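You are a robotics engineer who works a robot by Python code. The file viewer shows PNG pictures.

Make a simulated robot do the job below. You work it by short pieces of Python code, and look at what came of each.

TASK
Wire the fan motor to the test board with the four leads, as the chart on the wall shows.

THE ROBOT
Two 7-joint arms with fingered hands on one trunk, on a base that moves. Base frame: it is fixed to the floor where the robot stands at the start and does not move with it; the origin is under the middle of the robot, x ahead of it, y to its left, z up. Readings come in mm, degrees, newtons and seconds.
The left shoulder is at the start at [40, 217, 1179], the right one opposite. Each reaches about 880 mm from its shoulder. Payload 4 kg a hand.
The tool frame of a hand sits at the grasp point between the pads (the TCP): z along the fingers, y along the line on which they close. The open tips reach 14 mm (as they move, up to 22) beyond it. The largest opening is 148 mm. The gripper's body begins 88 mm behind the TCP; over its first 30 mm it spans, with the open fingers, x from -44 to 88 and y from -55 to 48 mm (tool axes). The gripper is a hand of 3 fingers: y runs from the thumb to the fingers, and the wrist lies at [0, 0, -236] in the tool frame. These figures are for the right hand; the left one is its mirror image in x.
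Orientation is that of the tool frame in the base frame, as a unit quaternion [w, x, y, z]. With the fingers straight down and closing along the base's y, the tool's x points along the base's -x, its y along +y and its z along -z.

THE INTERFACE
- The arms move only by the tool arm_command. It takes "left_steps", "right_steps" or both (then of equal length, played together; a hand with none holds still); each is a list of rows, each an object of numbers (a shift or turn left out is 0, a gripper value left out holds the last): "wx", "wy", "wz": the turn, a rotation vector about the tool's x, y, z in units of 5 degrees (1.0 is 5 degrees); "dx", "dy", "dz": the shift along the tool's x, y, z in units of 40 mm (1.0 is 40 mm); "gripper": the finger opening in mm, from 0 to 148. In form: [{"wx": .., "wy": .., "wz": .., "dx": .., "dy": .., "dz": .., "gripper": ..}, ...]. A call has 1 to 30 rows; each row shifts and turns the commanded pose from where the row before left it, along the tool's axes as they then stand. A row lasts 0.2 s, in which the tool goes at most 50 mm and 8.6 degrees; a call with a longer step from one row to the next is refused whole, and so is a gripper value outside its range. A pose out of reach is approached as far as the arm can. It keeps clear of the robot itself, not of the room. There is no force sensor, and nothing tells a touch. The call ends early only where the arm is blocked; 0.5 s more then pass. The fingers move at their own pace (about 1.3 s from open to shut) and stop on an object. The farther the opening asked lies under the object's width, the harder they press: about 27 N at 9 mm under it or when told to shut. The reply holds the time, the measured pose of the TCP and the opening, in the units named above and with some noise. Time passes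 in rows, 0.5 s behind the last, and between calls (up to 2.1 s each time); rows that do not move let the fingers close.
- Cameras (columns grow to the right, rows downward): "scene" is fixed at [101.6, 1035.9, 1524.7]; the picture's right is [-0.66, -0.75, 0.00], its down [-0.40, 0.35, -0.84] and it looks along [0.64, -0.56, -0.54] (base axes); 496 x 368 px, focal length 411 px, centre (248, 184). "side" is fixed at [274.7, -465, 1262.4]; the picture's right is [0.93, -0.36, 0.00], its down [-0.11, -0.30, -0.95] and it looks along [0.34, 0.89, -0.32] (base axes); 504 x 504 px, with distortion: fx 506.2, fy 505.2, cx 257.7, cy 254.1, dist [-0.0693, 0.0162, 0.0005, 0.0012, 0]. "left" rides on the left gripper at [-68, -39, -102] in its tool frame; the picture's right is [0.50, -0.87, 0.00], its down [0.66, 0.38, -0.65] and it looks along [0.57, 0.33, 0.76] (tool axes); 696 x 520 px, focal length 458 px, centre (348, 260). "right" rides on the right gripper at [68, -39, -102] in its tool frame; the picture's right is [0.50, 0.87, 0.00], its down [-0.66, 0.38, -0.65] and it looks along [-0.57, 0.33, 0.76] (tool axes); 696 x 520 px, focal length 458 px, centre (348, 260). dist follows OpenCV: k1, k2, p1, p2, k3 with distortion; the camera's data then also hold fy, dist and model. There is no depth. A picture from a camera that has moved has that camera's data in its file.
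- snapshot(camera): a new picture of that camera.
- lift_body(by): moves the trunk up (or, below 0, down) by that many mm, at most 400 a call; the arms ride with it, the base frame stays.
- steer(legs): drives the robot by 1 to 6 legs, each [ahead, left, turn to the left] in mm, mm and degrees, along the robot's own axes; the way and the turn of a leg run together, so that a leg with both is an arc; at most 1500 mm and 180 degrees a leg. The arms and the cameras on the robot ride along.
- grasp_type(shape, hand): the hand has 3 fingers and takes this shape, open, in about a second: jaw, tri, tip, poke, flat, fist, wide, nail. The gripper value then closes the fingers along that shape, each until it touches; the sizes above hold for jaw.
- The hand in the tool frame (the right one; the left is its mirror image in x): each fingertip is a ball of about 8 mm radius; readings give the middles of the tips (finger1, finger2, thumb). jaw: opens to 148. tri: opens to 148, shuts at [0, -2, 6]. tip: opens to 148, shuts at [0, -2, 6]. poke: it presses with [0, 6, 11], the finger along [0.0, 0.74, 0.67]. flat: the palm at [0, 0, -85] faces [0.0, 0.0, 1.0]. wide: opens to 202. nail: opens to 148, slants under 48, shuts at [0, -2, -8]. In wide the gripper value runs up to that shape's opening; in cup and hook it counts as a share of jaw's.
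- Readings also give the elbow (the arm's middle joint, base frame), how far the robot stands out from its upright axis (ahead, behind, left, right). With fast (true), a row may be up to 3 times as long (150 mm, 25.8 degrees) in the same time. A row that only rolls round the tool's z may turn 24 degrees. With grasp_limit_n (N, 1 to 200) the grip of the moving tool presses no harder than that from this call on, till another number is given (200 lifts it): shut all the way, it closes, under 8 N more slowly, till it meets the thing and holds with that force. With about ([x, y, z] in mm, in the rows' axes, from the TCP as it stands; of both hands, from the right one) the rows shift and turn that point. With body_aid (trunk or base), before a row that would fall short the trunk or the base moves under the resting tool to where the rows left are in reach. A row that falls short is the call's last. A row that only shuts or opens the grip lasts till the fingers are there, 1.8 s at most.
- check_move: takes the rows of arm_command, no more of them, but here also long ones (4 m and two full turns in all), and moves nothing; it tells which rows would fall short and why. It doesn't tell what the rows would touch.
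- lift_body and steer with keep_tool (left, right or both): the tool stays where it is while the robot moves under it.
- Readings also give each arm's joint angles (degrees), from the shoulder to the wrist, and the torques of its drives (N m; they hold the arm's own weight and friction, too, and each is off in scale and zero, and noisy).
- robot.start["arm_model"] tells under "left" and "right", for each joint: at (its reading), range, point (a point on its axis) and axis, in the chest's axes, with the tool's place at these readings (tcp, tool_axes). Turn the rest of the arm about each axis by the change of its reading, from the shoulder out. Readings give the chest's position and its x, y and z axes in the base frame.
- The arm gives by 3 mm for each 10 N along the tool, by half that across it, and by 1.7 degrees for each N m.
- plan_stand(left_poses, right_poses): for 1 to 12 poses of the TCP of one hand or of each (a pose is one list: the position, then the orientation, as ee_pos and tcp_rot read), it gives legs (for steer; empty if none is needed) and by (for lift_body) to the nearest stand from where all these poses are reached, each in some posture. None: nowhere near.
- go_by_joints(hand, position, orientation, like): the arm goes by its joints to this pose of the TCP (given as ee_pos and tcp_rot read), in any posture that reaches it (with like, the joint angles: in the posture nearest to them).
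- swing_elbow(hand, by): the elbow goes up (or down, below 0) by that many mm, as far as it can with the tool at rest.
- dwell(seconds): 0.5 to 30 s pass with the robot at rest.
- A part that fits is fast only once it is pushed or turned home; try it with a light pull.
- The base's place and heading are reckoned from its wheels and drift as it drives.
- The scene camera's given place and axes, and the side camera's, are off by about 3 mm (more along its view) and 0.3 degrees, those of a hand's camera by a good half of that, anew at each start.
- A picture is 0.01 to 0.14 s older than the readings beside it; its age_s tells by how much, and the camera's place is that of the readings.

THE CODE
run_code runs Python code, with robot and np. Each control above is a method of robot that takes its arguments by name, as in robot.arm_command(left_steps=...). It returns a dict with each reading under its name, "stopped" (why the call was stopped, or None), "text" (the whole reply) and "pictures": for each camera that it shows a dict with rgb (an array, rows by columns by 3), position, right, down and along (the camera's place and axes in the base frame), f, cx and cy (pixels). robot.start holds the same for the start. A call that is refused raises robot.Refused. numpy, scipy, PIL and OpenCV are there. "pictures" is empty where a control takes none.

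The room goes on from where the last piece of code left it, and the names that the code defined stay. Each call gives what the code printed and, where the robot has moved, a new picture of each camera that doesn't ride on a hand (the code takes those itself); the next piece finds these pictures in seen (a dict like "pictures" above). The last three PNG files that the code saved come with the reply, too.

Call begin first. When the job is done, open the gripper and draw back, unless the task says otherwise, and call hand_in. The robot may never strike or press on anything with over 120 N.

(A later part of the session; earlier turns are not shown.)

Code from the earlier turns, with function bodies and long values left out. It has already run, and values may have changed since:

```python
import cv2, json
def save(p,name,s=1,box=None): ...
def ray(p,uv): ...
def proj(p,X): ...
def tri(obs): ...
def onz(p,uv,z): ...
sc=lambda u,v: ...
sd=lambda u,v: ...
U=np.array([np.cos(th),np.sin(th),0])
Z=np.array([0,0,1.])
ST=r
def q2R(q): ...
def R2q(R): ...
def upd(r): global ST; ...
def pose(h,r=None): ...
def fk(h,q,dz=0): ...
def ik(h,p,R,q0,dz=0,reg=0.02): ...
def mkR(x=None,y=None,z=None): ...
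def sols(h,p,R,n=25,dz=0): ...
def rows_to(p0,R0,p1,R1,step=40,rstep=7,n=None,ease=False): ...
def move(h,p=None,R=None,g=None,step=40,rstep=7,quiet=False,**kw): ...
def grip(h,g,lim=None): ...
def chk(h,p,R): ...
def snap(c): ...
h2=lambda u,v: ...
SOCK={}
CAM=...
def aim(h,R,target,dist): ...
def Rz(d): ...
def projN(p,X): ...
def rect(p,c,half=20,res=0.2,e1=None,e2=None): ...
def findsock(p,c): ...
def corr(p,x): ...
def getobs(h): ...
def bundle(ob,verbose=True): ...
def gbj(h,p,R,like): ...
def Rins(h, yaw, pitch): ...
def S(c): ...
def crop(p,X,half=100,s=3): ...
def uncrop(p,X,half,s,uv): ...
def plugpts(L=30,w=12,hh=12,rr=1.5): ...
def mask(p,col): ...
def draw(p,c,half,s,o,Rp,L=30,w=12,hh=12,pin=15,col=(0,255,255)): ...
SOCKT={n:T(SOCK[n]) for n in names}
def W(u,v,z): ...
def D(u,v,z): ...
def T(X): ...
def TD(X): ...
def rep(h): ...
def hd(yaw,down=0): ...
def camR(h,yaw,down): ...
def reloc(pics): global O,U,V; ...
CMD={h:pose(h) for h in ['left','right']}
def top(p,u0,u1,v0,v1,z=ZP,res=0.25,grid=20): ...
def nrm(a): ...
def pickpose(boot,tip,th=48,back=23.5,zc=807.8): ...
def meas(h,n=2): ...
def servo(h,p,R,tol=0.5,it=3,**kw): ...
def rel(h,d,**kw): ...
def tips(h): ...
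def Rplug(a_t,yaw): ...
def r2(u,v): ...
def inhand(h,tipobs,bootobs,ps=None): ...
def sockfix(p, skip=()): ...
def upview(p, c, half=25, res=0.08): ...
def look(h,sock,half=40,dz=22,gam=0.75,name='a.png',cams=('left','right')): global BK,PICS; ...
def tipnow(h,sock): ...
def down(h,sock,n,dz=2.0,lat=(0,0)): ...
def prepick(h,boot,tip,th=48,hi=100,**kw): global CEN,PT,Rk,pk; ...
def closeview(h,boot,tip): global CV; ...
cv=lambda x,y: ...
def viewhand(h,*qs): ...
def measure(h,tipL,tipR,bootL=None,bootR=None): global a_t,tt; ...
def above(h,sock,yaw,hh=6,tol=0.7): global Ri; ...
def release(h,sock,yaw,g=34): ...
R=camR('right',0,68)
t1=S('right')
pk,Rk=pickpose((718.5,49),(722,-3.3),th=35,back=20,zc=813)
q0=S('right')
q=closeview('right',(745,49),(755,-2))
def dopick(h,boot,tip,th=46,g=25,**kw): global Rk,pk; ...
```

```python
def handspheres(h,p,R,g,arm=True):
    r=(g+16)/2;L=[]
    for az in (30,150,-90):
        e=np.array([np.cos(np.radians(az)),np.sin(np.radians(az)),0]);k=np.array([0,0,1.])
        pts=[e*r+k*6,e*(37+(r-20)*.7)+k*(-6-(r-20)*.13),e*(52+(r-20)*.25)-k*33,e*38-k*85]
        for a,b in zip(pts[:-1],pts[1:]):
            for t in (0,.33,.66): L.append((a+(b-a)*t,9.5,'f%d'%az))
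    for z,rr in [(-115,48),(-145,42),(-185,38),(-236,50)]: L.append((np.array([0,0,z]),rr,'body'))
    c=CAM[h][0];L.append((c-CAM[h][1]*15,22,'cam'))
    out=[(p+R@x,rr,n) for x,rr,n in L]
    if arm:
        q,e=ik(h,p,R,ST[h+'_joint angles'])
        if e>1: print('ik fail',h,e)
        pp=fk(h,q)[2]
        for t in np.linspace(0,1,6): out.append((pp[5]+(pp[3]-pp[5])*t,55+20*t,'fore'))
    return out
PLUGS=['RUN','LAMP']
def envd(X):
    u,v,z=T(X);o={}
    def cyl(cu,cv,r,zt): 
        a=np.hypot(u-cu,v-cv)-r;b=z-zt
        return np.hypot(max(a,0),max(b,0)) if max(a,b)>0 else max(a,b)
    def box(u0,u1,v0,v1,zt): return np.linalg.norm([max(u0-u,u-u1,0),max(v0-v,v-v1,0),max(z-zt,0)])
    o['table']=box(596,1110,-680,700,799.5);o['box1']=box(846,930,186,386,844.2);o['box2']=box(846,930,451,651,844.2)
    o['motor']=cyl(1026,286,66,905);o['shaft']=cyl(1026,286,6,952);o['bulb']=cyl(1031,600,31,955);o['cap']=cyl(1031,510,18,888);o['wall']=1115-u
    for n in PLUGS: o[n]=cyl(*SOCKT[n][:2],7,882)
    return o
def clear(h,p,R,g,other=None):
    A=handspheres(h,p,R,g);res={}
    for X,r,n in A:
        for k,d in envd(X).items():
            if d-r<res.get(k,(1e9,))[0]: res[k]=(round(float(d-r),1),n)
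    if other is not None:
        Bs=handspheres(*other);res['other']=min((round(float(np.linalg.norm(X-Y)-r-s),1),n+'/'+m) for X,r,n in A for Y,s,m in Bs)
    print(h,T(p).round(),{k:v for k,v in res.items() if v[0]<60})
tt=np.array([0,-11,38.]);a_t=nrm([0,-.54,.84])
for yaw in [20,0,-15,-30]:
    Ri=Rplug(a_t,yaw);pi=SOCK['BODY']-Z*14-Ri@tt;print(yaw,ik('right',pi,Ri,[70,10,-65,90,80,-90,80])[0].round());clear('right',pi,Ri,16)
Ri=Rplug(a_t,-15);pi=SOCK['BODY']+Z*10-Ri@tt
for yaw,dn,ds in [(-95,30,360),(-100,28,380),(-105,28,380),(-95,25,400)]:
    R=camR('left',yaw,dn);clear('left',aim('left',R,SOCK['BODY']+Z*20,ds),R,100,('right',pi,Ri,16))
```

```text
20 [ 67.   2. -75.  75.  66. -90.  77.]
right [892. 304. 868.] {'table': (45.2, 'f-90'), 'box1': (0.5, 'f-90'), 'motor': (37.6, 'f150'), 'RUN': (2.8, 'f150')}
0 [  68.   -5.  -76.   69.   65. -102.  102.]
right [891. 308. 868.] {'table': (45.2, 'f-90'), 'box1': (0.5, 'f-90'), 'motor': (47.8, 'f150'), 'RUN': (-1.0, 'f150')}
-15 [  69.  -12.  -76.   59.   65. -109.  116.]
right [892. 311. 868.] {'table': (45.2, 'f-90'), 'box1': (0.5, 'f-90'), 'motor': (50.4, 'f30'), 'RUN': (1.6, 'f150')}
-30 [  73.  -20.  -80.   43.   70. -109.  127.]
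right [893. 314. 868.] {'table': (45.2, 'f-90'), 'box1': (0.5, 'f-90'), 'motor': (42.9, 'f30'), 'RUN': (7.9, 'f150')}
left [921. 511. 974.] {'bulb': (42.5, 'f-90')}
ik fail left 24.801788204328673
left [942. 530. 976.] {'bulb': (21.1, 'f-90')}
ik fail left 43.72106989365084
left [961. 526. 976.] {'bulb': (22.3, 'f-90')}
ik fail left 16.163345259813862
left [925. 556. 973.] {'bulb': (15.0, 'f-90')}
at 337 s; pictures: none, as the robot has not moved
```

```python
move('right',W(775,70,900),Rk,step=25)
move('right',W(790,160,925),Rplug(a_t,70),step=25,rstep=7)
YAW=-22;Ri=Rplug(a_t,YAW)
move('right',W(830,290,935),Rplug(a_t,-10),step=20,rstep=6)
move('right',SOCK['BODY']+Z*35+D(-25,0,0)-Ri@tt,Ri,step=15,rstep=5)
move('right',SOCK['BODY']+Z*22-Ri@tt,Ri,step=10)
print(ST['right_fingertips'])
R=camR('left',-92,30);p=aim('left',R,SOCK['BODY']+Z*20,350);clear('left',p,R,110,('right',*pose('right'),16))
move('left',p+D(-30,40,50),R,g=110);move('left',p,R);upd(robot.dwell(seconds=0.5))
look('right','BODY',half=40,dz=42);save(PICS[0]['rgb'][::-1,::-1],'b.png',2)
```

```text
right t 338.4 T [776.9  69.1 899.5] err [ 1.9 -0.9 -0.5] [-0.3  0.   0.2] open 5.1 q [  92    5 -116   87  132 -139   35] elb [ 674.  -10. 1184.] stop None
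right t 341.5 T [790.7 160.4 925.7] err [0.7 0.4 0.7] [-0.1  0.2 -0. ] open 4.8 q [ 64  34 -63 106 101 -88  20] elb [ 595. -191. 1057.] stop None
right t 344.8 T [833.  289.1 932.2] err [ 3.  -0.9 -2.8] [ 0.1  0.  -0.2] open 5.0 q [  78   -1  -83   88   88 -124  137] elb [ 665.   34. 1108.] stop None
right t 347.1 T [868.3 310.4 915.9] err [ 1.  -2.  -1.2] [ 0.2 -0.  -0.3] open 4.5 q [  78  -11  -83   67   83 -120  136] elb [ 653.   92. 1109.] stop None
right t 348.2 T [893.7 312.7 902. ] err [ 1.4  0.3 -2.1] [ 0.1 -0.  -0.1] open 4.5 q [  77  -13  -82   57   78 -112  127] elb [ 646.  104. 1106.] stop None
[[11.3, 3.0, 4.9], [-10.2, 2.0, 5.4], [0.3, -3.2, 3.2]]
left [910. 503. 969.] {'bulb': (49.5, 'f-90'), 'other': (48.3, 'f30/cam')}
left t 352.0 T [ 880.2  543.8 1021.1] err [0.4 0.3 2.3] [-0.1  0.2  0.3] open 107.7 q [  88   39  -67   52  140 -128  -92] elb [ 609.  636. 1179.] stop None
left t 353.1 T [912.1 500.4 971.1] err [ 2.3 -3.   2.3] [-0.1  0.1  0.1] open 107.7 q [  84   31  -65   44  131 -120  -98] elb [ 631.  592. 1156.] stop None
fix ['EARTH'] [-0.09  0.33  0.17 -0.04 -0.01 -0.01] chi 0.6
no sockets
at 354 s; pictures: scene, side, a.png, b.png
```

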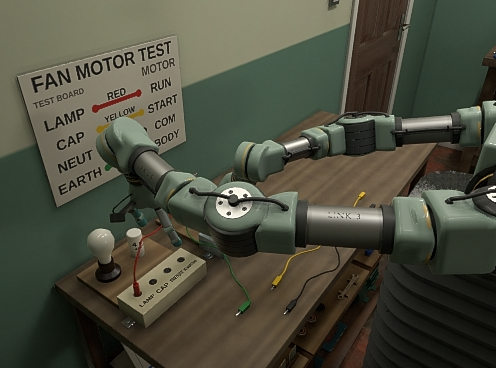

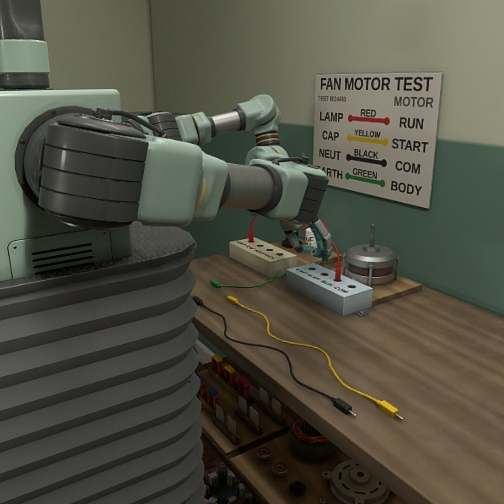

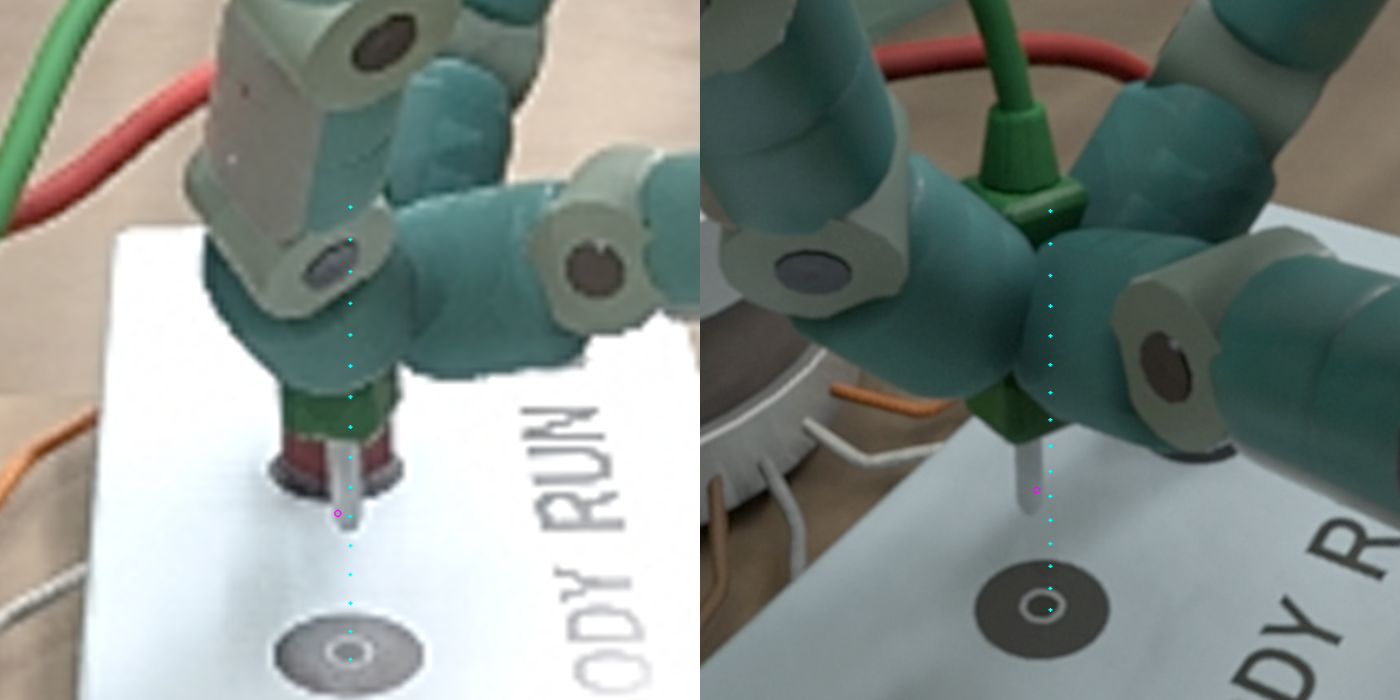

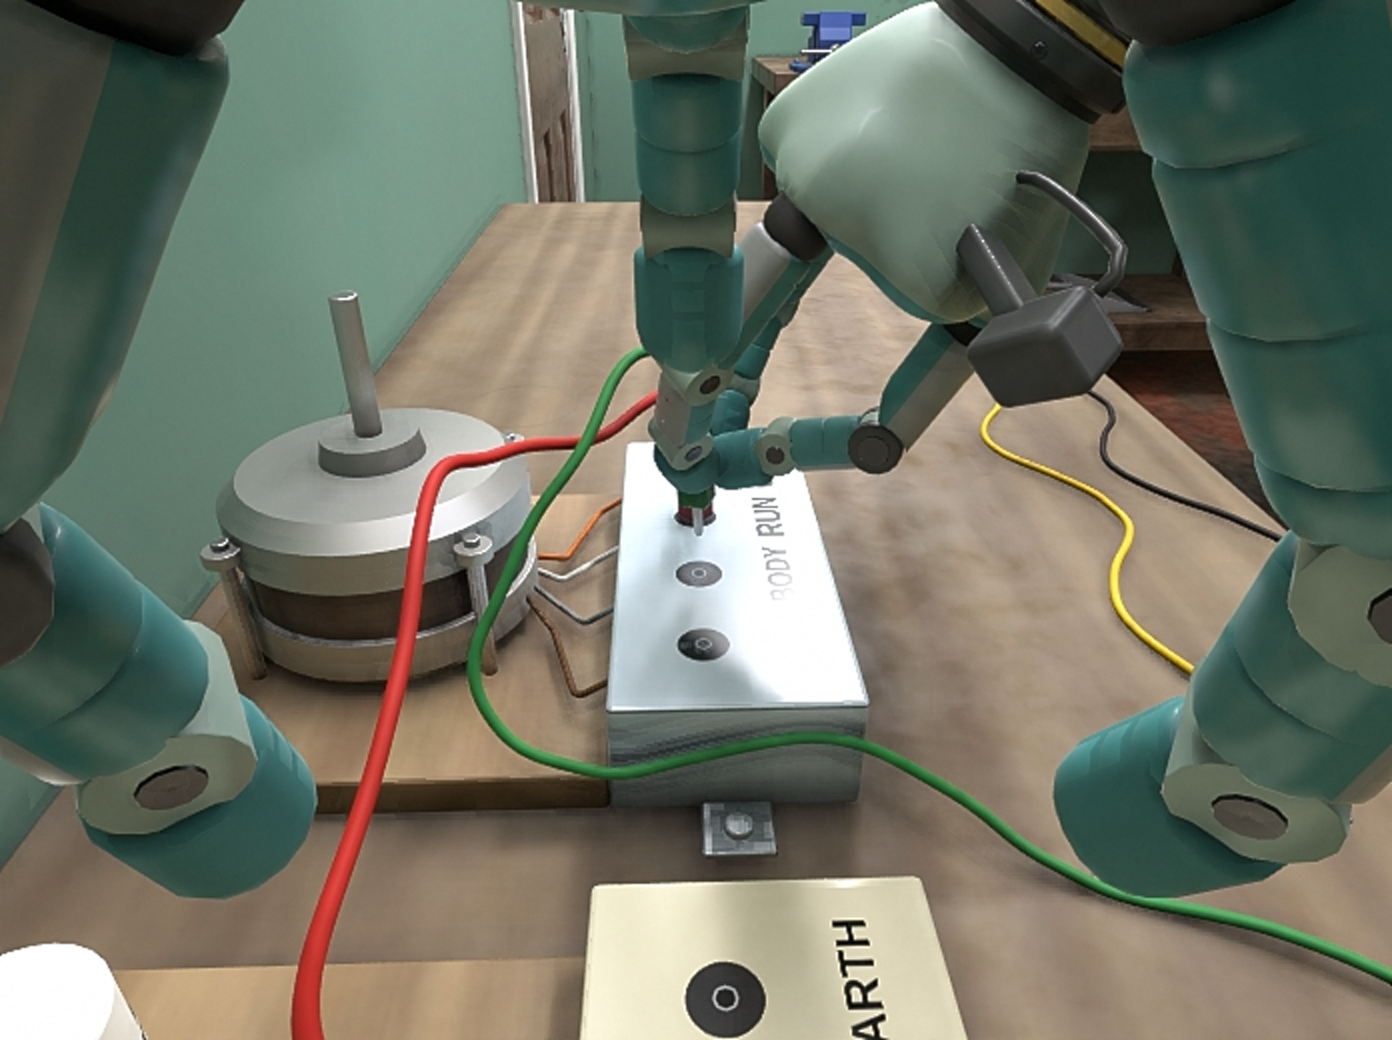

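```python
def measure2(h,tipL,tipR,upL,upR):
    global tt,a_t
    ps=meas(h,2);f=lambda x:BK[1](x[0]-700,x[1])
    t,e=tri([BK[0](*tipL),f(tipR)]);tt=ps[1].T@(t-ps[0])
    n1=np.cross(ray(*BK[0](*tipL))[1],ray(*BK[0](*upL))[1]);n2=np.cross(ray(*f(tipR))[1],ray(*f(upR))[1])
    a=nrm(np.cross(n1,n2));a*=-np.sign(a[2]);a_t=ps[1].T@a
    print('tip',T(t),e,tt,'axis',a_t*100,'tilt',TD(a)*57.3)
def look(h,sock,half=40,dz=22,gam=0.75,name='a.png',cams=('left','right'),skip=None):
    global BK,PICS
    ims=[];BK=[];PICS=[]
    sk=skip if skip is not None else ((sock,) if tipnow(h,sock)[2]<13 else ())
    for cname in cams:
        p=sockfix(S(cname),skip=tuple(sk)+tuple(PLUGS));PICS.append(p)
        im,back,fwd=upview(p,SOCK[sock]+Z*dz,half,half/350);im=(255*(im/255.)**(gam if cname=='right' else 1.0)).astype(np.uint8)
        for zz in range(0,62,4):
            x,y=fwd(SOCK[sock]+Z*zz);cv2.circle(im,(int(x*8),int(y*8)),10,(0,255,255),-1,cv2.LINE_AA,3)
        pp,RR=pose(h);x,y=fwd(pp+RR@tt);cv2.circle(im,(int(x*8),int(y*8)),24,(255,0,255),1,cv2.LINE_AA,3)
        ims.append(im[:700,:700]);BK.append(back)
    save(np.hstack(ims),name)
measure2('right',(347,530),(1039,515),(343,400),(1022,108))
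above('right','BODY',YAW,hh=5)
look('right','BODY',half=25,dz=12)
```

```text
tip [902.99 310.58 863.26] [0.42 0.42] [  1.01 -13.43  38.57] axis [ -1.93 -55.55  83.13] tilt [ -1.5   -0.47 -57.28]
servo right 2 res [-1.32 -0.2   0.8 ] [-0.03 -0.08  0.27] q [  75  -13  -84   59   75 -112  130] elb [ 645.  104. 1094.]
fix ['START', 'EARTH'] [-0.2   0.2   0.96  0.04 -0.03 -0.01] chi 3.5
no sockets
at 363 s; pictures: scene, side, a.png
```

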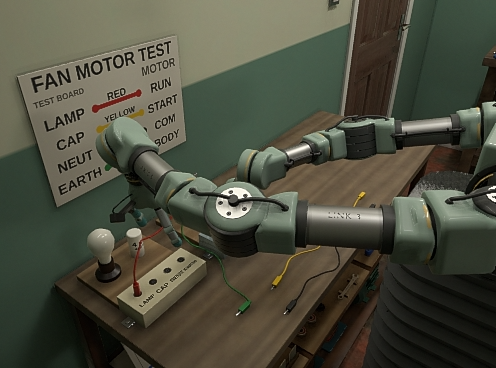

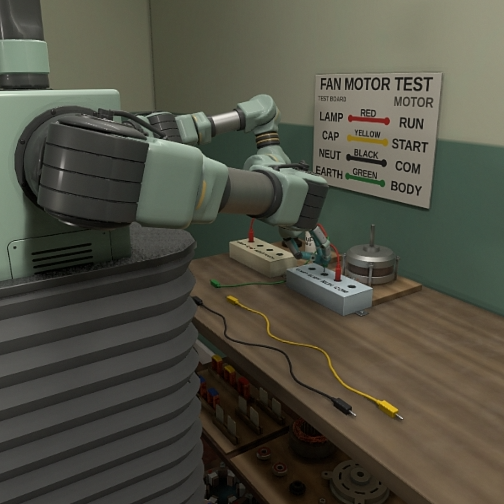

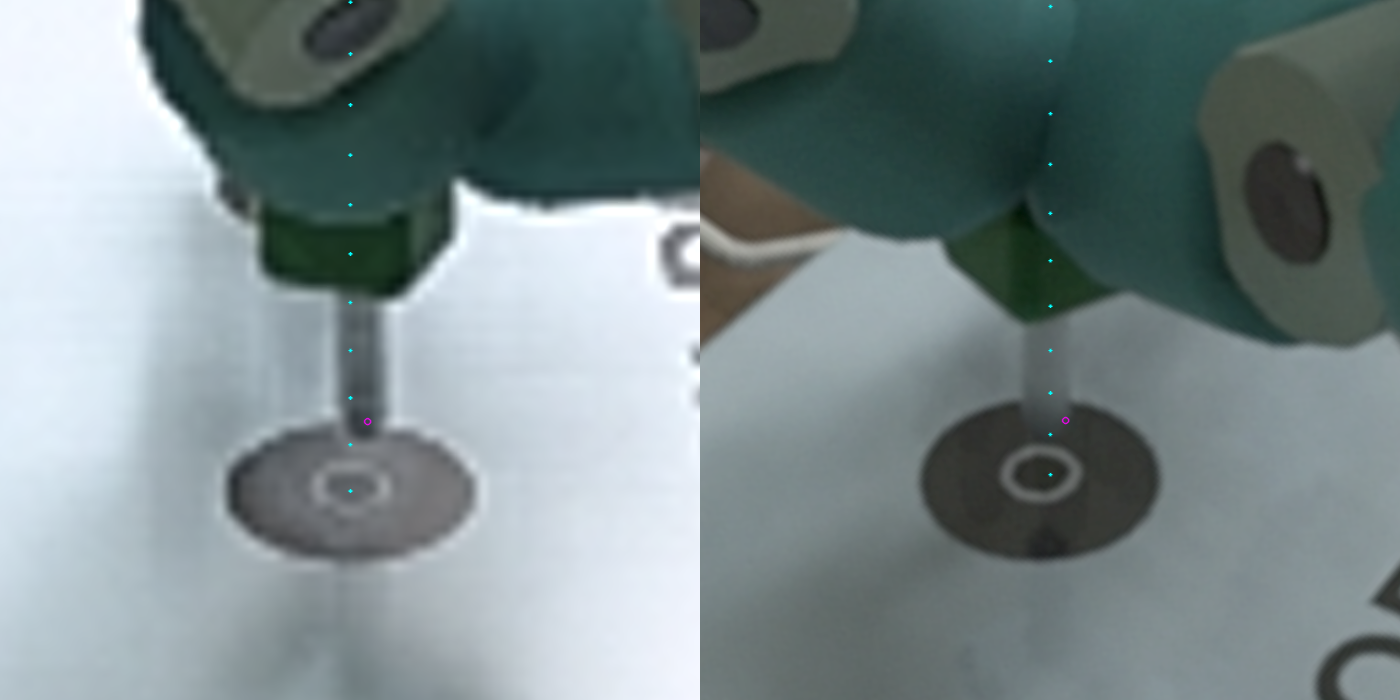

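```python
rel('right',D(0.7,-0.3,-2.0),quiet=True);print(tipnow('right','BODY'))
down('right','BODY',3,2.0,(0,0))
look('right','BODY',half=25,dz=12)
```

```text
[-0.83  0.81  2.87]
[-0.75  0.69  0.87] cmd [-1.76  0.52  0.98] [16.1, -4.46, 4.42, 2.16, -0.74, -0.17, -0.14] [[11.3, 3.0, 4.9], [-10.2, 2.0, 5.4], [0.3, -3.2, 3.2]]
[ 0.52 -0.01 -1.73] cmd [-1.76  0.52 -1.02] [16.0, -3.58, 4.38, 2.55, -0.53, -0.3, -0.09] [[11.3, 3.0, 4.9], [-10.2, 2.0, 5.4], [0.3, -3.2, 3.2]]
[ 0.73 -0.47 -1.64] cmd [-1.76  0.52 -3.02] [15.76, -4.57, 4.55, 2.09, -0.6, 0.05, -0.14] [[11.3, 3.0, 4.9], [-10.2, 2.0, 5.4], [0.3, -3.2, 3.2]]
fix ['START', 'EARTH'] [-0.2   0.25  0.91  0.03 -0.03 -0.01] chi 3.1
no sockets
at 365 s; pictures: scene, side, a.png
```

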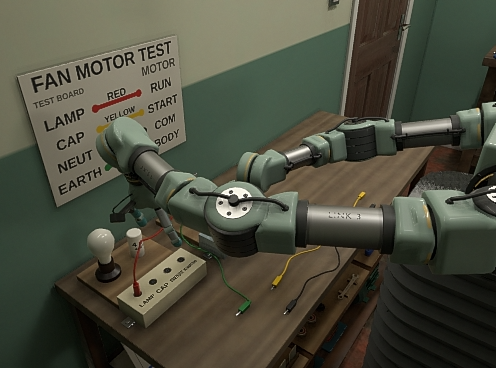

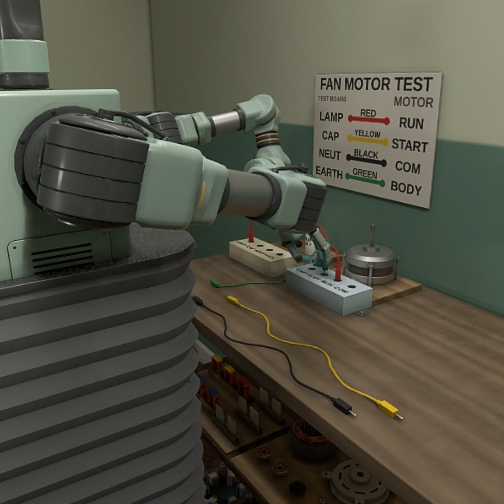

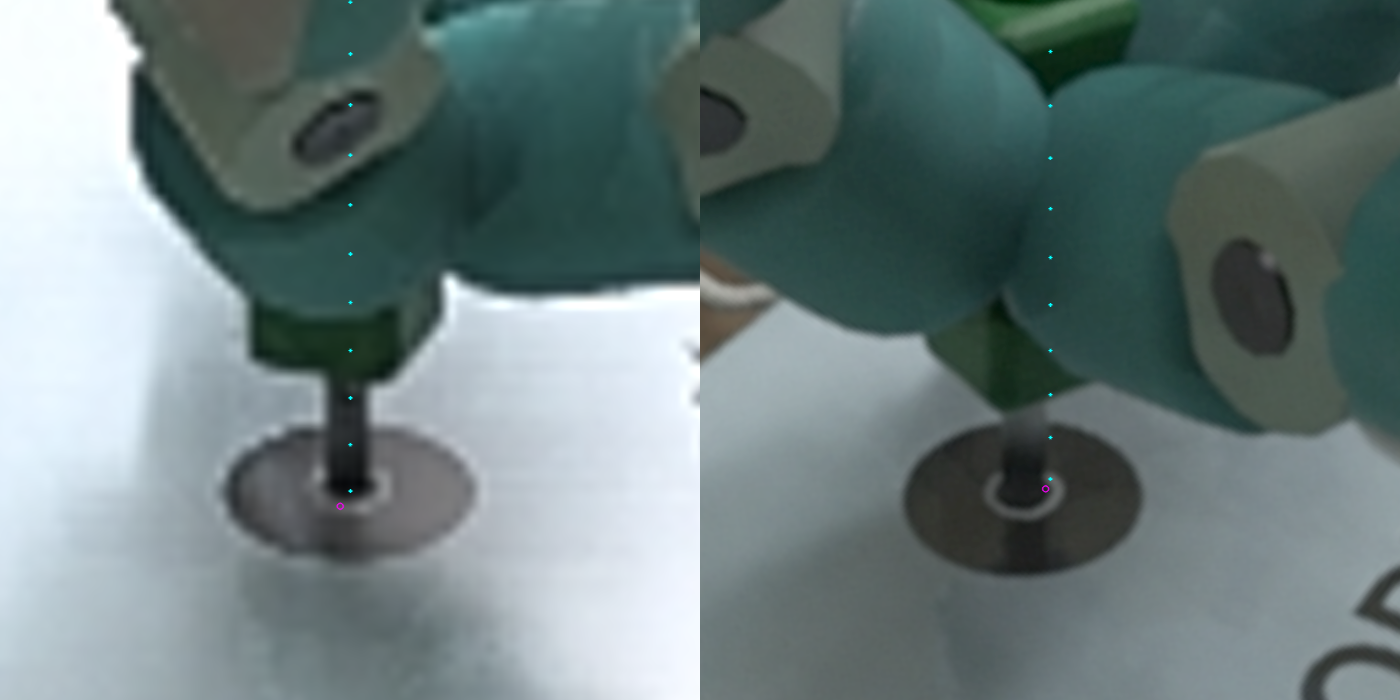

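```python
def pushhome(h,sock,t0,nmax=13,zstop=-14.6,dt=8.0):
    for i in range(nmax):
        down(h,sock,1,2.0)
        if tipnow(h,sock)[2]<zstop or t0-ST[h+'_joint torques'][0]>dt: break
pushhome('right','BODY',16.1)
look('right','BODY',half=28,dz=16)
```

```text
[-0.18  0.04 -4.24] cmd [-1.76  0.52 -5.02] [14.53, -4.59, 3.98, 1.81, -0.33, 0.22, -0.09] [[11.3, 3.0, 4.9], [-10.2, 2.0, 5.4], [0.3, -3.2, 3.2]]
[-0.27  0.97 -6.11] cmd [-1.76  0.52 -7.02] [13.74, -4.68, 4.17, 1.8, -0.13, 0.26, -0.11] [[11.3, 3.0, 4.9], [-10.2, 2.0, 5.4], [0.3, -3.2, 3.2]]
[ 0.25  1.23 -7.22] cmd [-1.76  0.52 -9.02] [14.21, -3.75, 4.41, 2.04, -0.27, 0.26, -0.07] [[11.3, 3.0, 4.9], [-10.2, 2.0, 5.4], [0.3, -3.2, 3.2]]
[-0.64  0.15 -9.3 ] cmd [ -1.76   0.52 -11.02] [12.86, -3.97, 3.59, 1.54, -0.02, 0.44, -0.12] [[11.3, 3.0, 4.9], [-10.2, 2.0, 5.4], [0.3, -3.2, 3.2]]
[  0.08   1.5  -10.07] cmd [ -1.76   0.52 -13.02] [11.86, -4.16, 3.44, 1.46, 0.3, 0.71, -0.06] [[11.3, 3.0, 4.9], [-10.2, 2.0, 5.4], [0.3, -3.2, 3.2]]
[ -0.7    1.58 -11.07] cmd [ -1.76   0.52 -15.02] [11.02, -3.65, 3.0, 0.96, 0.49, 0.71, -0.11] [[11.3, 3.0, 4.9], [-10.2, 2.0, 5.4], [0.3, -3.2, 3.2]]
[ -0.41   1.52 -11.37] cmd [ -1.76   0.52 -17.02] [10.29, -3.15, 2.49, 0.79, 0.49, 0.69, -0.1] [[11.3, 3.0, 4.9], [-10.2, 2.0, 5.4], [0.3, -3.2, 3.2]]
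[ -0.35   2.16 -15.09] cmd [ -1.76   0.52 -19.02] [11.08, -3.16, 2.81, 1.32, 0.38, 0.46, -0.02] [[11.3, 3.0, 4.9], [-10.2, 2.0, 5.4], [0.3, -3.2, 3.2]]
fix ['START', 'EARTH'] [ 0.6  -0.15 -0.43 -0.01  0.11  0.  ] chi 3.0
fix ['START'] [-0.39  0.12  0.07 -0.01 -0.02 -0.01] chi 0.5
at 370 s; pictures: scene, side, a.png
```

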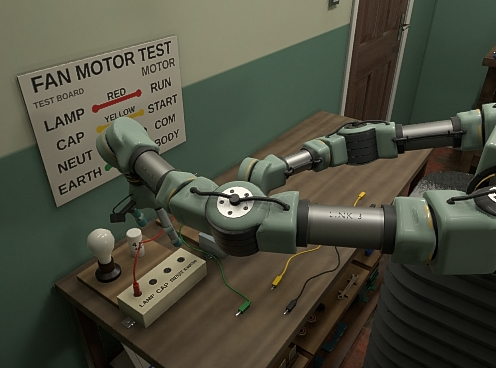

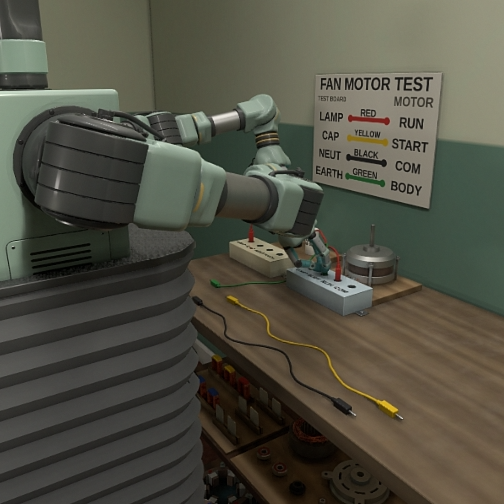

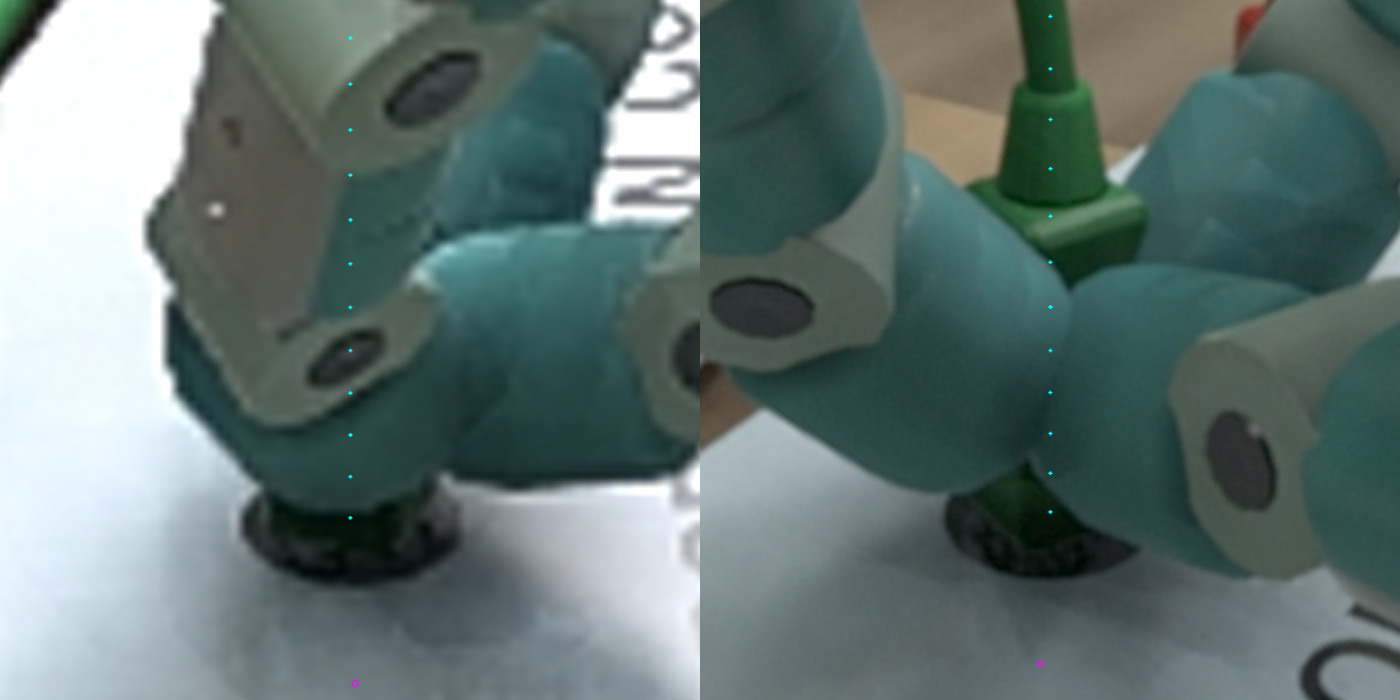

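```python
down('right','BODY',2,2.0)
release('right','BODY',YAW,g=30);PLUGS.append('BODY')
grip('right',70)
look('right','BODY',half=28,dz=16,skip=());save(PICS[0]['rgb'][::-1,::-1],'b.png',2)
```

```text
[ -0.54   2.51 -15.35] cmd [ -1.76   0.52 -21.02] [10.12, -3.57, 2.61, 0.67, 0.57, 0.8, -0.11] [[11.3, 3.0, 4.9], [-10.2, 2.0, 5.4], [0.3, -3.2, 3.2]]
[ -1.34   1.24 -17.32] cmd [ -1.76   0.52 -23.02] [7.83, -2.54, 1.94, 1.22, 1.4, 0.93, 0.02] [[11.3, 3.0, 4.9], [-9.2, 3.0, 4.6], [-0.1, -2.5, 3.2]]
right open 29.9 [[19.5, 12.2, 6.0], [-20.0, 12.1, 6.5], [-0.7, -19.4, 3.6]]
right t 377.1 T [849.4 327.3 905.2] err [ 2.4 -1.5 -2. ] [ 0.   0.1 -0. ] open 29.8 q [  75  -13  -82   68   82 -124  143] elb [ 644.  106. 1094.] stop None
right open 68.6 [[37.4, 20.6, 6.4], [-36.6, 21.0, 6.0], [0.3, -43.4, 6.3]]
fix ['START', 'EARTH'] [ 0.07 -0.24 -0.16  0.02 -0.05  0.04] chi 0.8
fix ['COM'] [-1.17  0.64 -0.01 -0.08 -0.15 -0.  ] chi 8.0
at 378 s; pictures: scene, side, a.png, b.png
```

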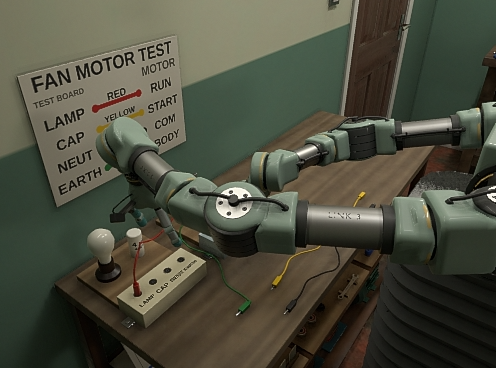

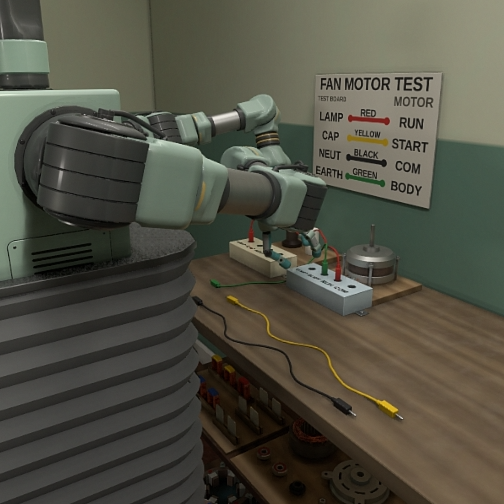

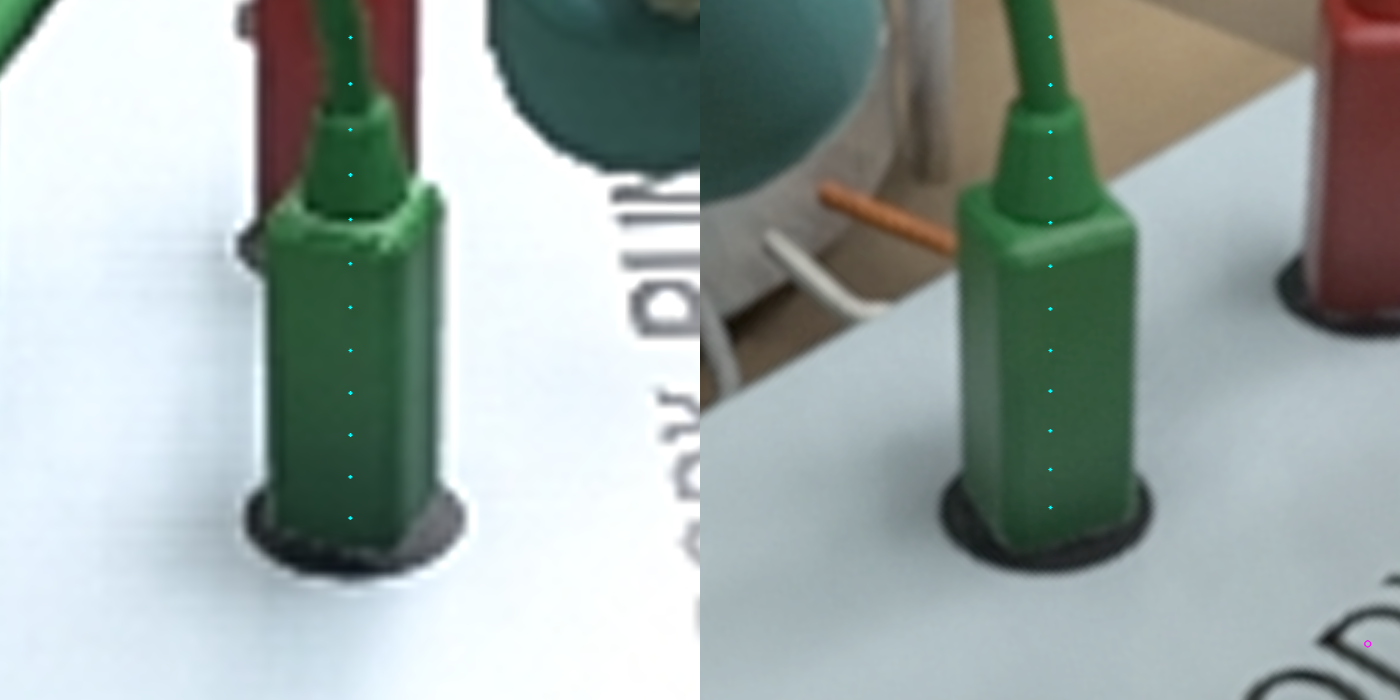

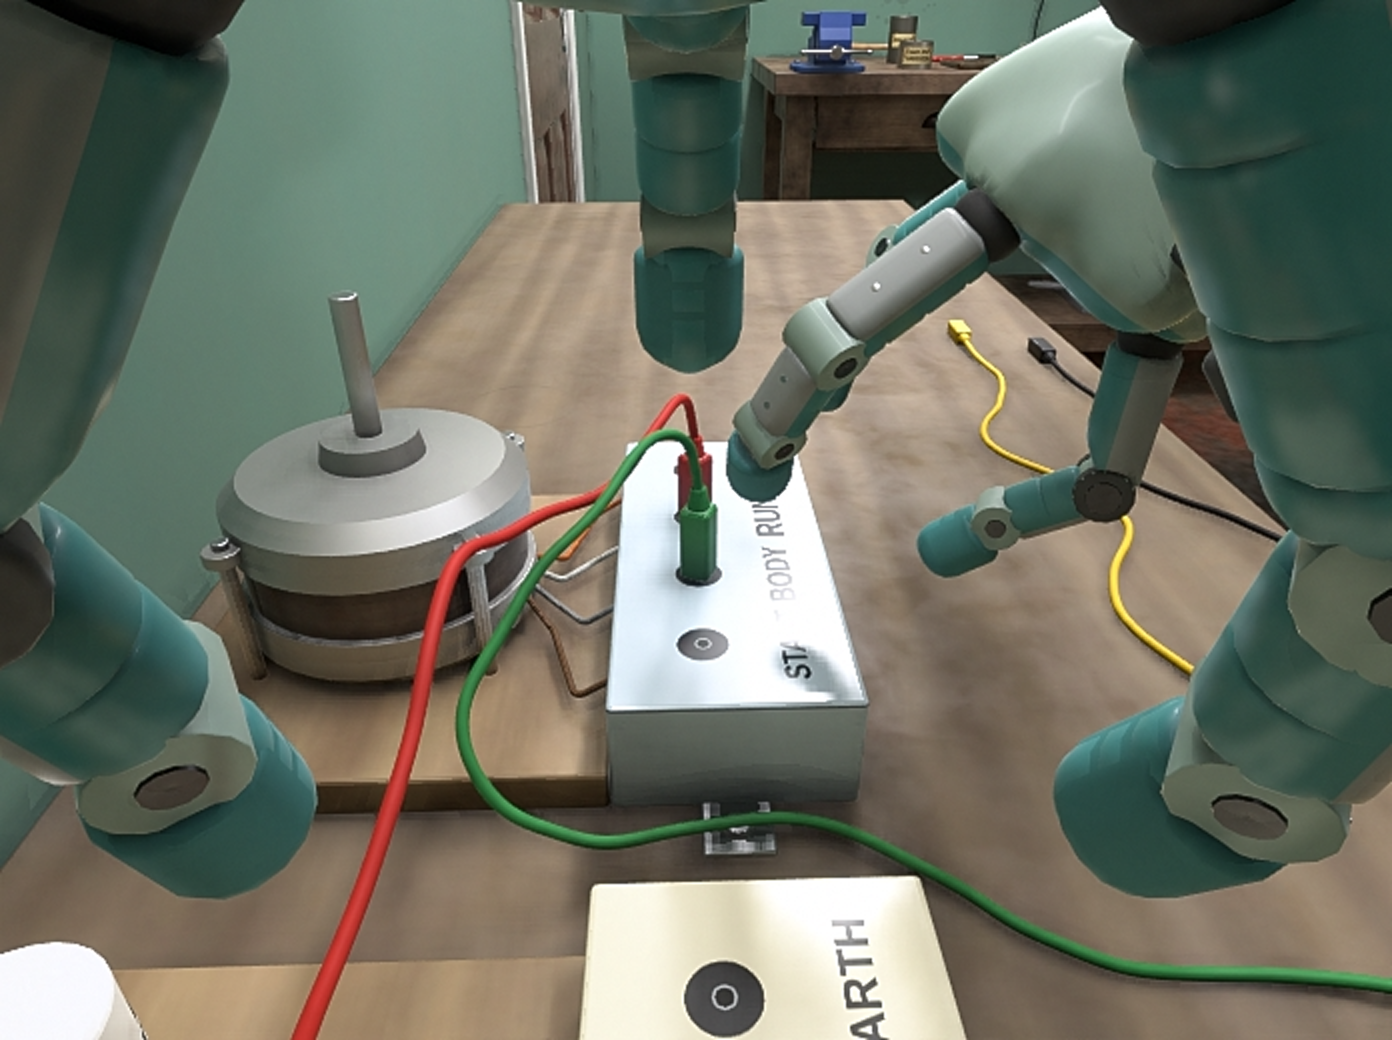

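```python
rel('left',D(-30,40,60));move('left',W(780,600,1060),camR('left',-50,50),g=148)
rel('right',D(-40,-10,70),step=20);move('right',W(740,130,1040),camR('right',0,55),g=148)
upd(robot.steer(legs=[[15,55,0]]));print(ST['robot x, y, heading'],ST['stopped'],T(ST['chest position']))
CMD={h:pose(h) for h in ['left','right']}
pics=[]
for yaw in [-30,0]:
    R=camR('left',yaw,58);move('left',aim('left',R,W(860,420,844),430),R);upd(robot.dwell(seconds=0.5));pics.append(S('left'))
for p in pics: reloc([p])
reloc(pics)
save(top(pics[1],590,1060,150,700,res=0.45),'a.png')
```

```text
left t 379.1 T [ 883.1  540.3 1029.6] err [ 3.3 -3.1  0.8] [-0.1 -0.   0.2] open 107.7 q [  88   38  -66   51  140 -129  -90] elb [ 608.  633. 1185.] stop None
left t 381.1 T [ 780.2  599.4 1059.5] err [ 0.2 -0.6 -0.5] [-0.4 -0.   0.4] open 148.0 q [ 103   56  -88   86  144 -130  -31] elb [ 527.  710. 1232.] stop None
right t 382.9 T [810.  319.7 975.9] err [ 3.   1.  -1.3] [-0.1  0.3 -0.1] open 68.5 q [  86  -10  -86   82  103 -135  160] elb [ 662.   87. 1157.] stop None
right t 386.2 T [ 741.5  129.8 1039.6] err [ 1.5 -0.2 -0.4] [-0.1  0.1 -0.1] open 148.0 q [  92   23  -76   96  149 -135   66] elb [ 653. -120. 1204.] stop None
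[214.3, 316.7, 12.7] None [ 286.31  264.11 1184.3 ]
left t 389.7 T [ 717.7  500.1 1092.7] err [ 1.2 -3.  -3.3] [ 0.1  0.2 -0.1] open 148.0 q [ 118   43 -104  105  157 -122   12] elb [ 578.  711. 1317.] stop None
left t 391.9 T [ 694.4  421.  1092.3] err [ 0.2  0.8 -3.7] [-0.3  0.1  0.1] open 148.0 q [ 122   35 -108  108  156 -105   40] elb [ 593.  667. 1347.] stop None
n 5 angle 12.781402136319846 O [0.34 0.3  0.  ] res 0.4637196717910683
n 5 angle 12.771662497835205 O [0.53 0.38 0.  ] res 0.23372871123922323
n 10 angle 12.775704204918673 O [0.43 0.35 0.  ] res 0.4314330321217881
at 392 s; pictures: scene, side, a.png
```

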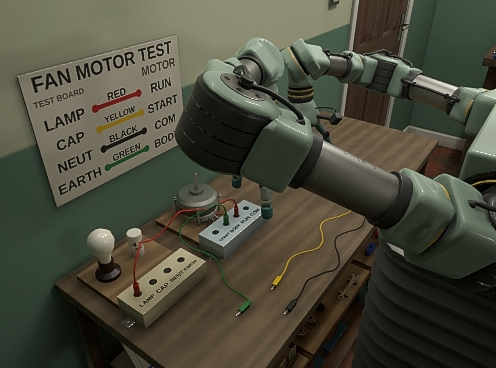

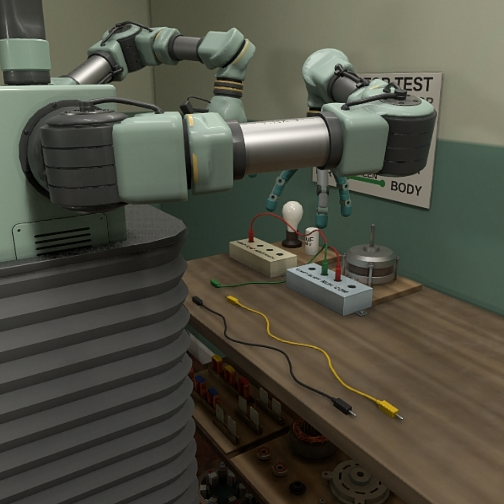

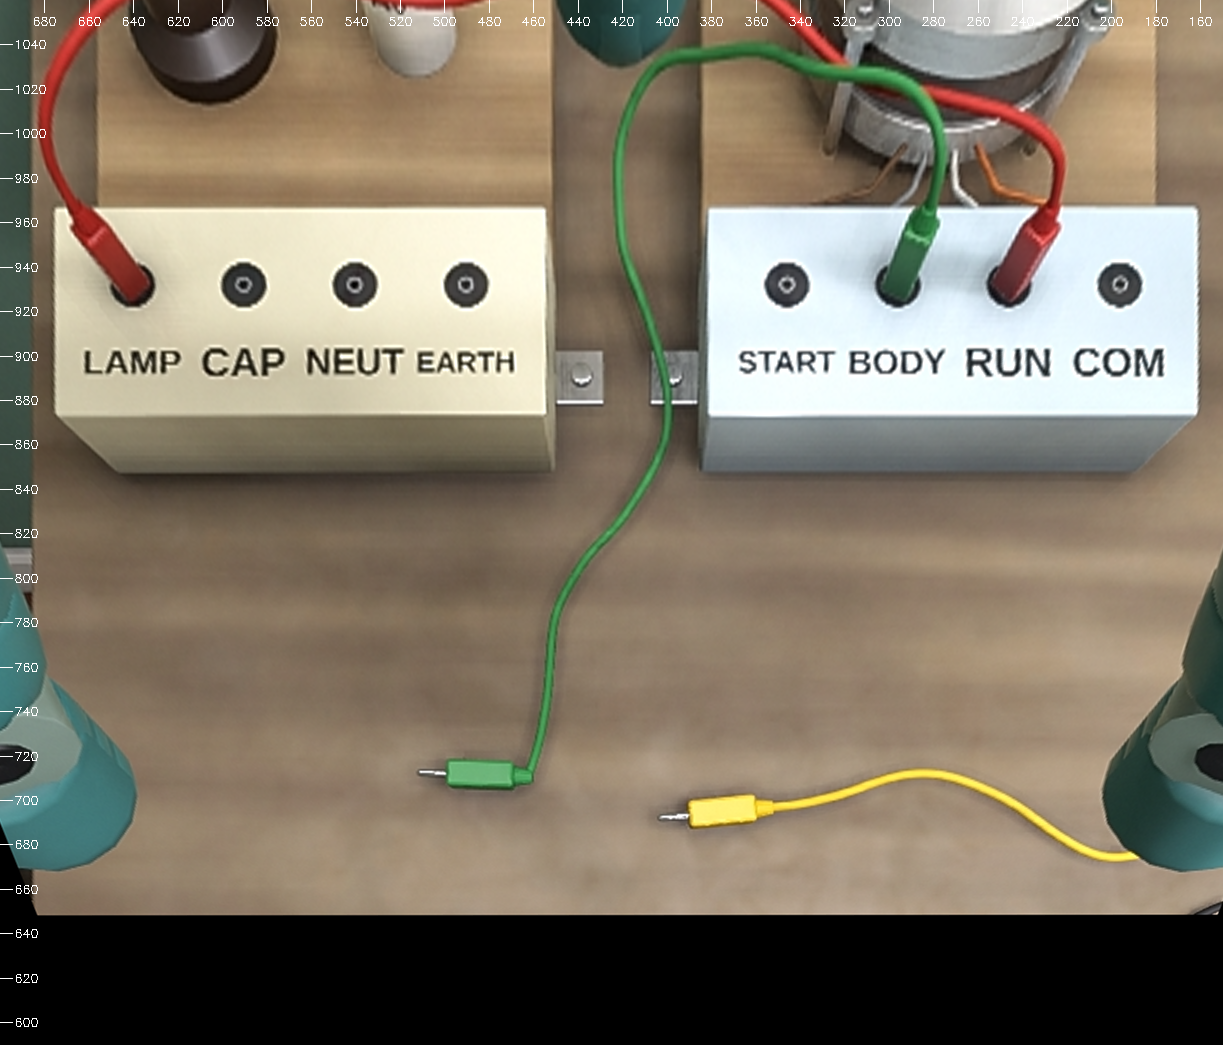

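```python
move('left',W(740,600,1080),camR('left',-40,52))
q=prepick('right',(681,-73),(680,-123.7),th=46)
clear('right',pk,Rk,25)
```

```text
left t 394.2 T [ 739.3  599.4 1080.6] err [-0.7 -0.6  0.6] [-0.3 -0.   0.2] open 148.0 q [ 114   56  -98  101  150 -127   -9] elb [ 527.  767. 1269.] stop None
right t 397.1 T [680.1 -86.  916. ] err [-0.6  2.1 -1.7] [-0.2  0.1  0. ] open 35.4 q [  99   38 -122  121  132 -142   50] elb [ 623. -159. 1210.] stop None
right t 398.4 T [683.7 -85.3 839.1] err [ 3.   2.8 -2.6] [-0.2  0.1  0. ] open 35.4 q [  85   38 -119  115  121 -141   49] elb [ 623. -157. 1139.] stop None
right [681. -88. 818.] {'table': (-2.8, 'f150')}
at 399 s; pictures: scene, side, a.png
```

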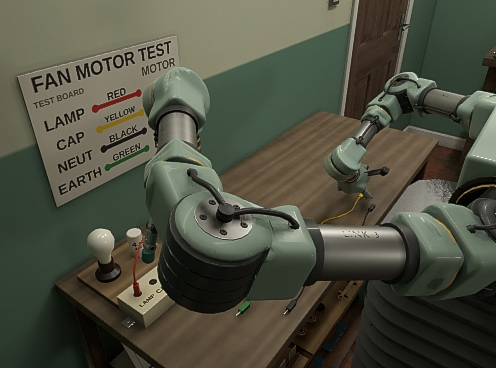

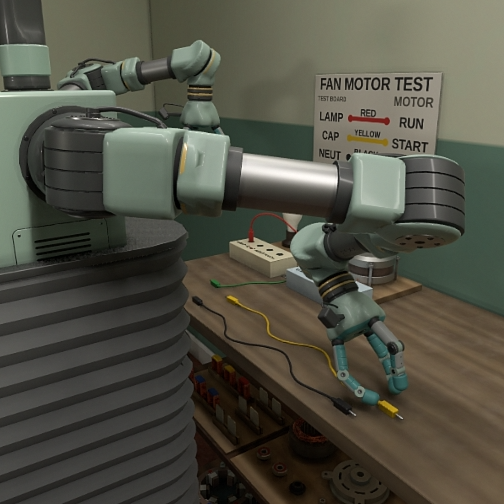

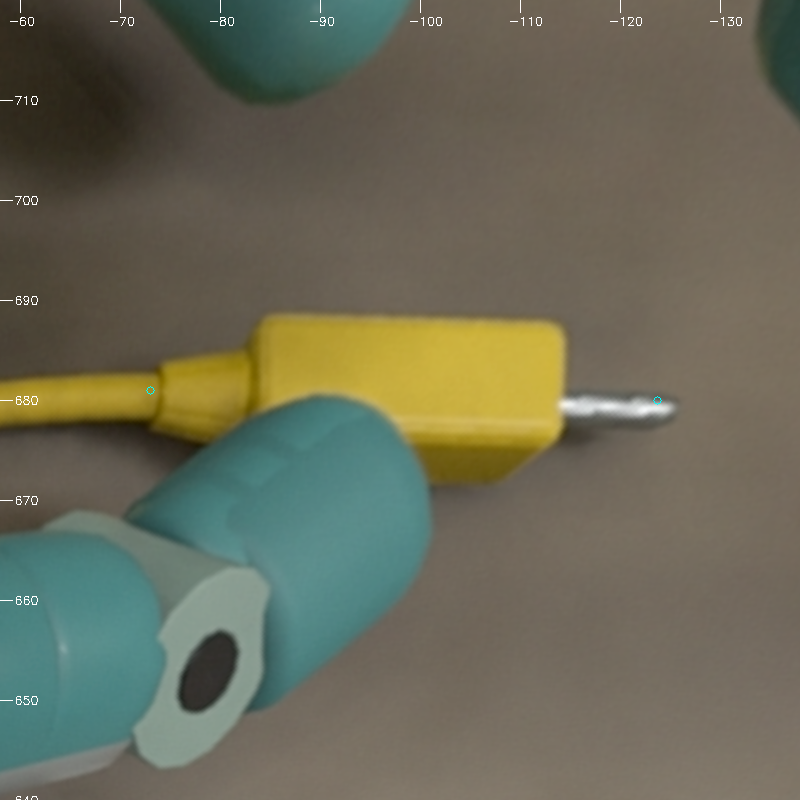

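```python
def dopick(h,boot,tip,th=46,g=25,**kw):
    global pk,Rk
    pk,Rk=pickpose(boot,tip,th,**kw)
    grip(h,g,200);upd(robot.dwell(seconds=0.5))
    pm,Rm=meas(h,1);move(h,CMD[h][0]+(pk+Z*16-pm),Rk@Rm.T@CMD[h][1],step=6,rstep=3,quiet=True)
    pm,Rm=meas(h,1);move(h,CMD[h][0]+(pk+Z*9-pm),Rk@Rm.T@CMD[h][1],step=6,quiet=True)
    servo(h,pk+Z*7,Rk,tol=1.0,it=2)
    t0=ST[h+'_joint torques'][0];off=(CMD[h][0]-pose(h)[0])[2]
    for i in range(7):
        pm=pose(h)[0];e=pk-pm;e[2]=0
        if t0-ST[h+'_joint torques'][0]>4 or pm[2]<pk[2]-1.5: break
        rel(h,-Z*min(2.5,max(1.5,pm[2]-pk[2]))+0.5*e,quiet=True);print(TD(pose(h)[0]-pk),tips(h)[:2,2],ST[h+'_joint torques'])
    grip(h,0,5);upd(robot.dwell(seconds=0.5));print(TD(pose(h)[0]-pk),tips(h)[:,2],ST[h+'_joint torques'])
    if tips(h)[:2,2].mean()>809: rel(h,-Z*2,quiet=True);print(TD(pose(h)[0]-pk),tips(h)[:,2],ST[h+'_fingertips'],ST[h+'_joint torques'])
    rel(h,Z*(pose(h)[0][2]+off+5-CMD[h][0][2]),step=3,quiet=True);print(TD(pose(h)[0]-pk),tips(h)[:,2],ST[h+'_fingertips'],ST[h+'_joint torques'])
    q0=S(h);p0=pose(h)
    grip(h,0,200)
    rel(h,Z*35,step=10);print(ST[h+'_fingertips'])
    save(np.hstack([(255*(crop(x,p[0]+p[1]@[0,0,10],115,3)/255.)**.8).astype(np.uint8) for x,p in ((q0,p0),(S(h),pose(h)))]),'a.png')
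dopick('right',cv(157,397),cv(677,409))
```

```text
right open 24.8 [[16.6, 9.6, 6.0], [-16.9, 9.3, 6.4], [0.4, -20.7, 6.1]]
servo right 1 res [-0.77  0.24 -1.22] [-0.24  0.34  0.14] q [  81   38 -117  114  119 -142   49] elb [ 619. -157. 1121.]
[-0.83  0.    4.98] [811.15 811.44] [12.67, 0.05, 4.71, 1.53, -0.24, -0.32, -0.16]
[1.71 0.35 1.68] [807.85 807.71] [12.46, -1.02, 4.85, 1.69, -0.27, -0.25, -0.1]
[0.43 0.13 1.28] [807.82 810.02] [11.77, -0.91, 4.13, 2.01, -0.05, 0.04, -0.07]
[0.24 0.17 1.28] [808.63 809.79] [10.57, -0.64, 3.87, 1.57, -0.15, 0.31, -0.18]
[0.45 0.22 1.48] [809.22 809.1 ] [10.02, -0.29, 3.68, 1.34, -0.29, 0.37, -0.19]
[0.67 0.28 1.38] [809.07 809.05] [8.43, -0.2, 2.94, 1.19, -0.15, 0.81, -0.15]
right open 8.6 [[12.3, 4.8, 5.8], [-11.5, 4.1, 5.1], [-0.4, -9.2, 4.9]]
[ 0.47  0.32 -2.62] [807.67 808.57 818.38] [11.1, -0.78, 4.05, 1.73, 0.04, 0.12, -0.13]
[-1.28 -1.54  4.98] [815.29 815.08 823.45] [[12.3, 4.8, 5.8], [-10.9, 5.0, 5.7], [0.2, -6.3, 5.5]] [13.42, -0.24, 4.68, 1.85, -0.1, -0.43, -0.11]
right open 8.2 [[10.9, 3.6, 4.0], [-10.3, 2.9, 4.5], [-0.9, -3.0, 1.9]]
right t 416.4 T [680.1 -90.8 857.2] err [ 2.   0.9 -0.8] [ 0.1  0.1 -0. ] open 7.8 q [  88   39 -120  117  124 -141   49] elb [ 619. -158. 1154.] stop None
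[[10.9, 3.6, 4.0], [-10.2, 4.6, 4.3], [-0.9, -3.0, 1.9]]
at 416 s; pictures: scene, side, a.png
```

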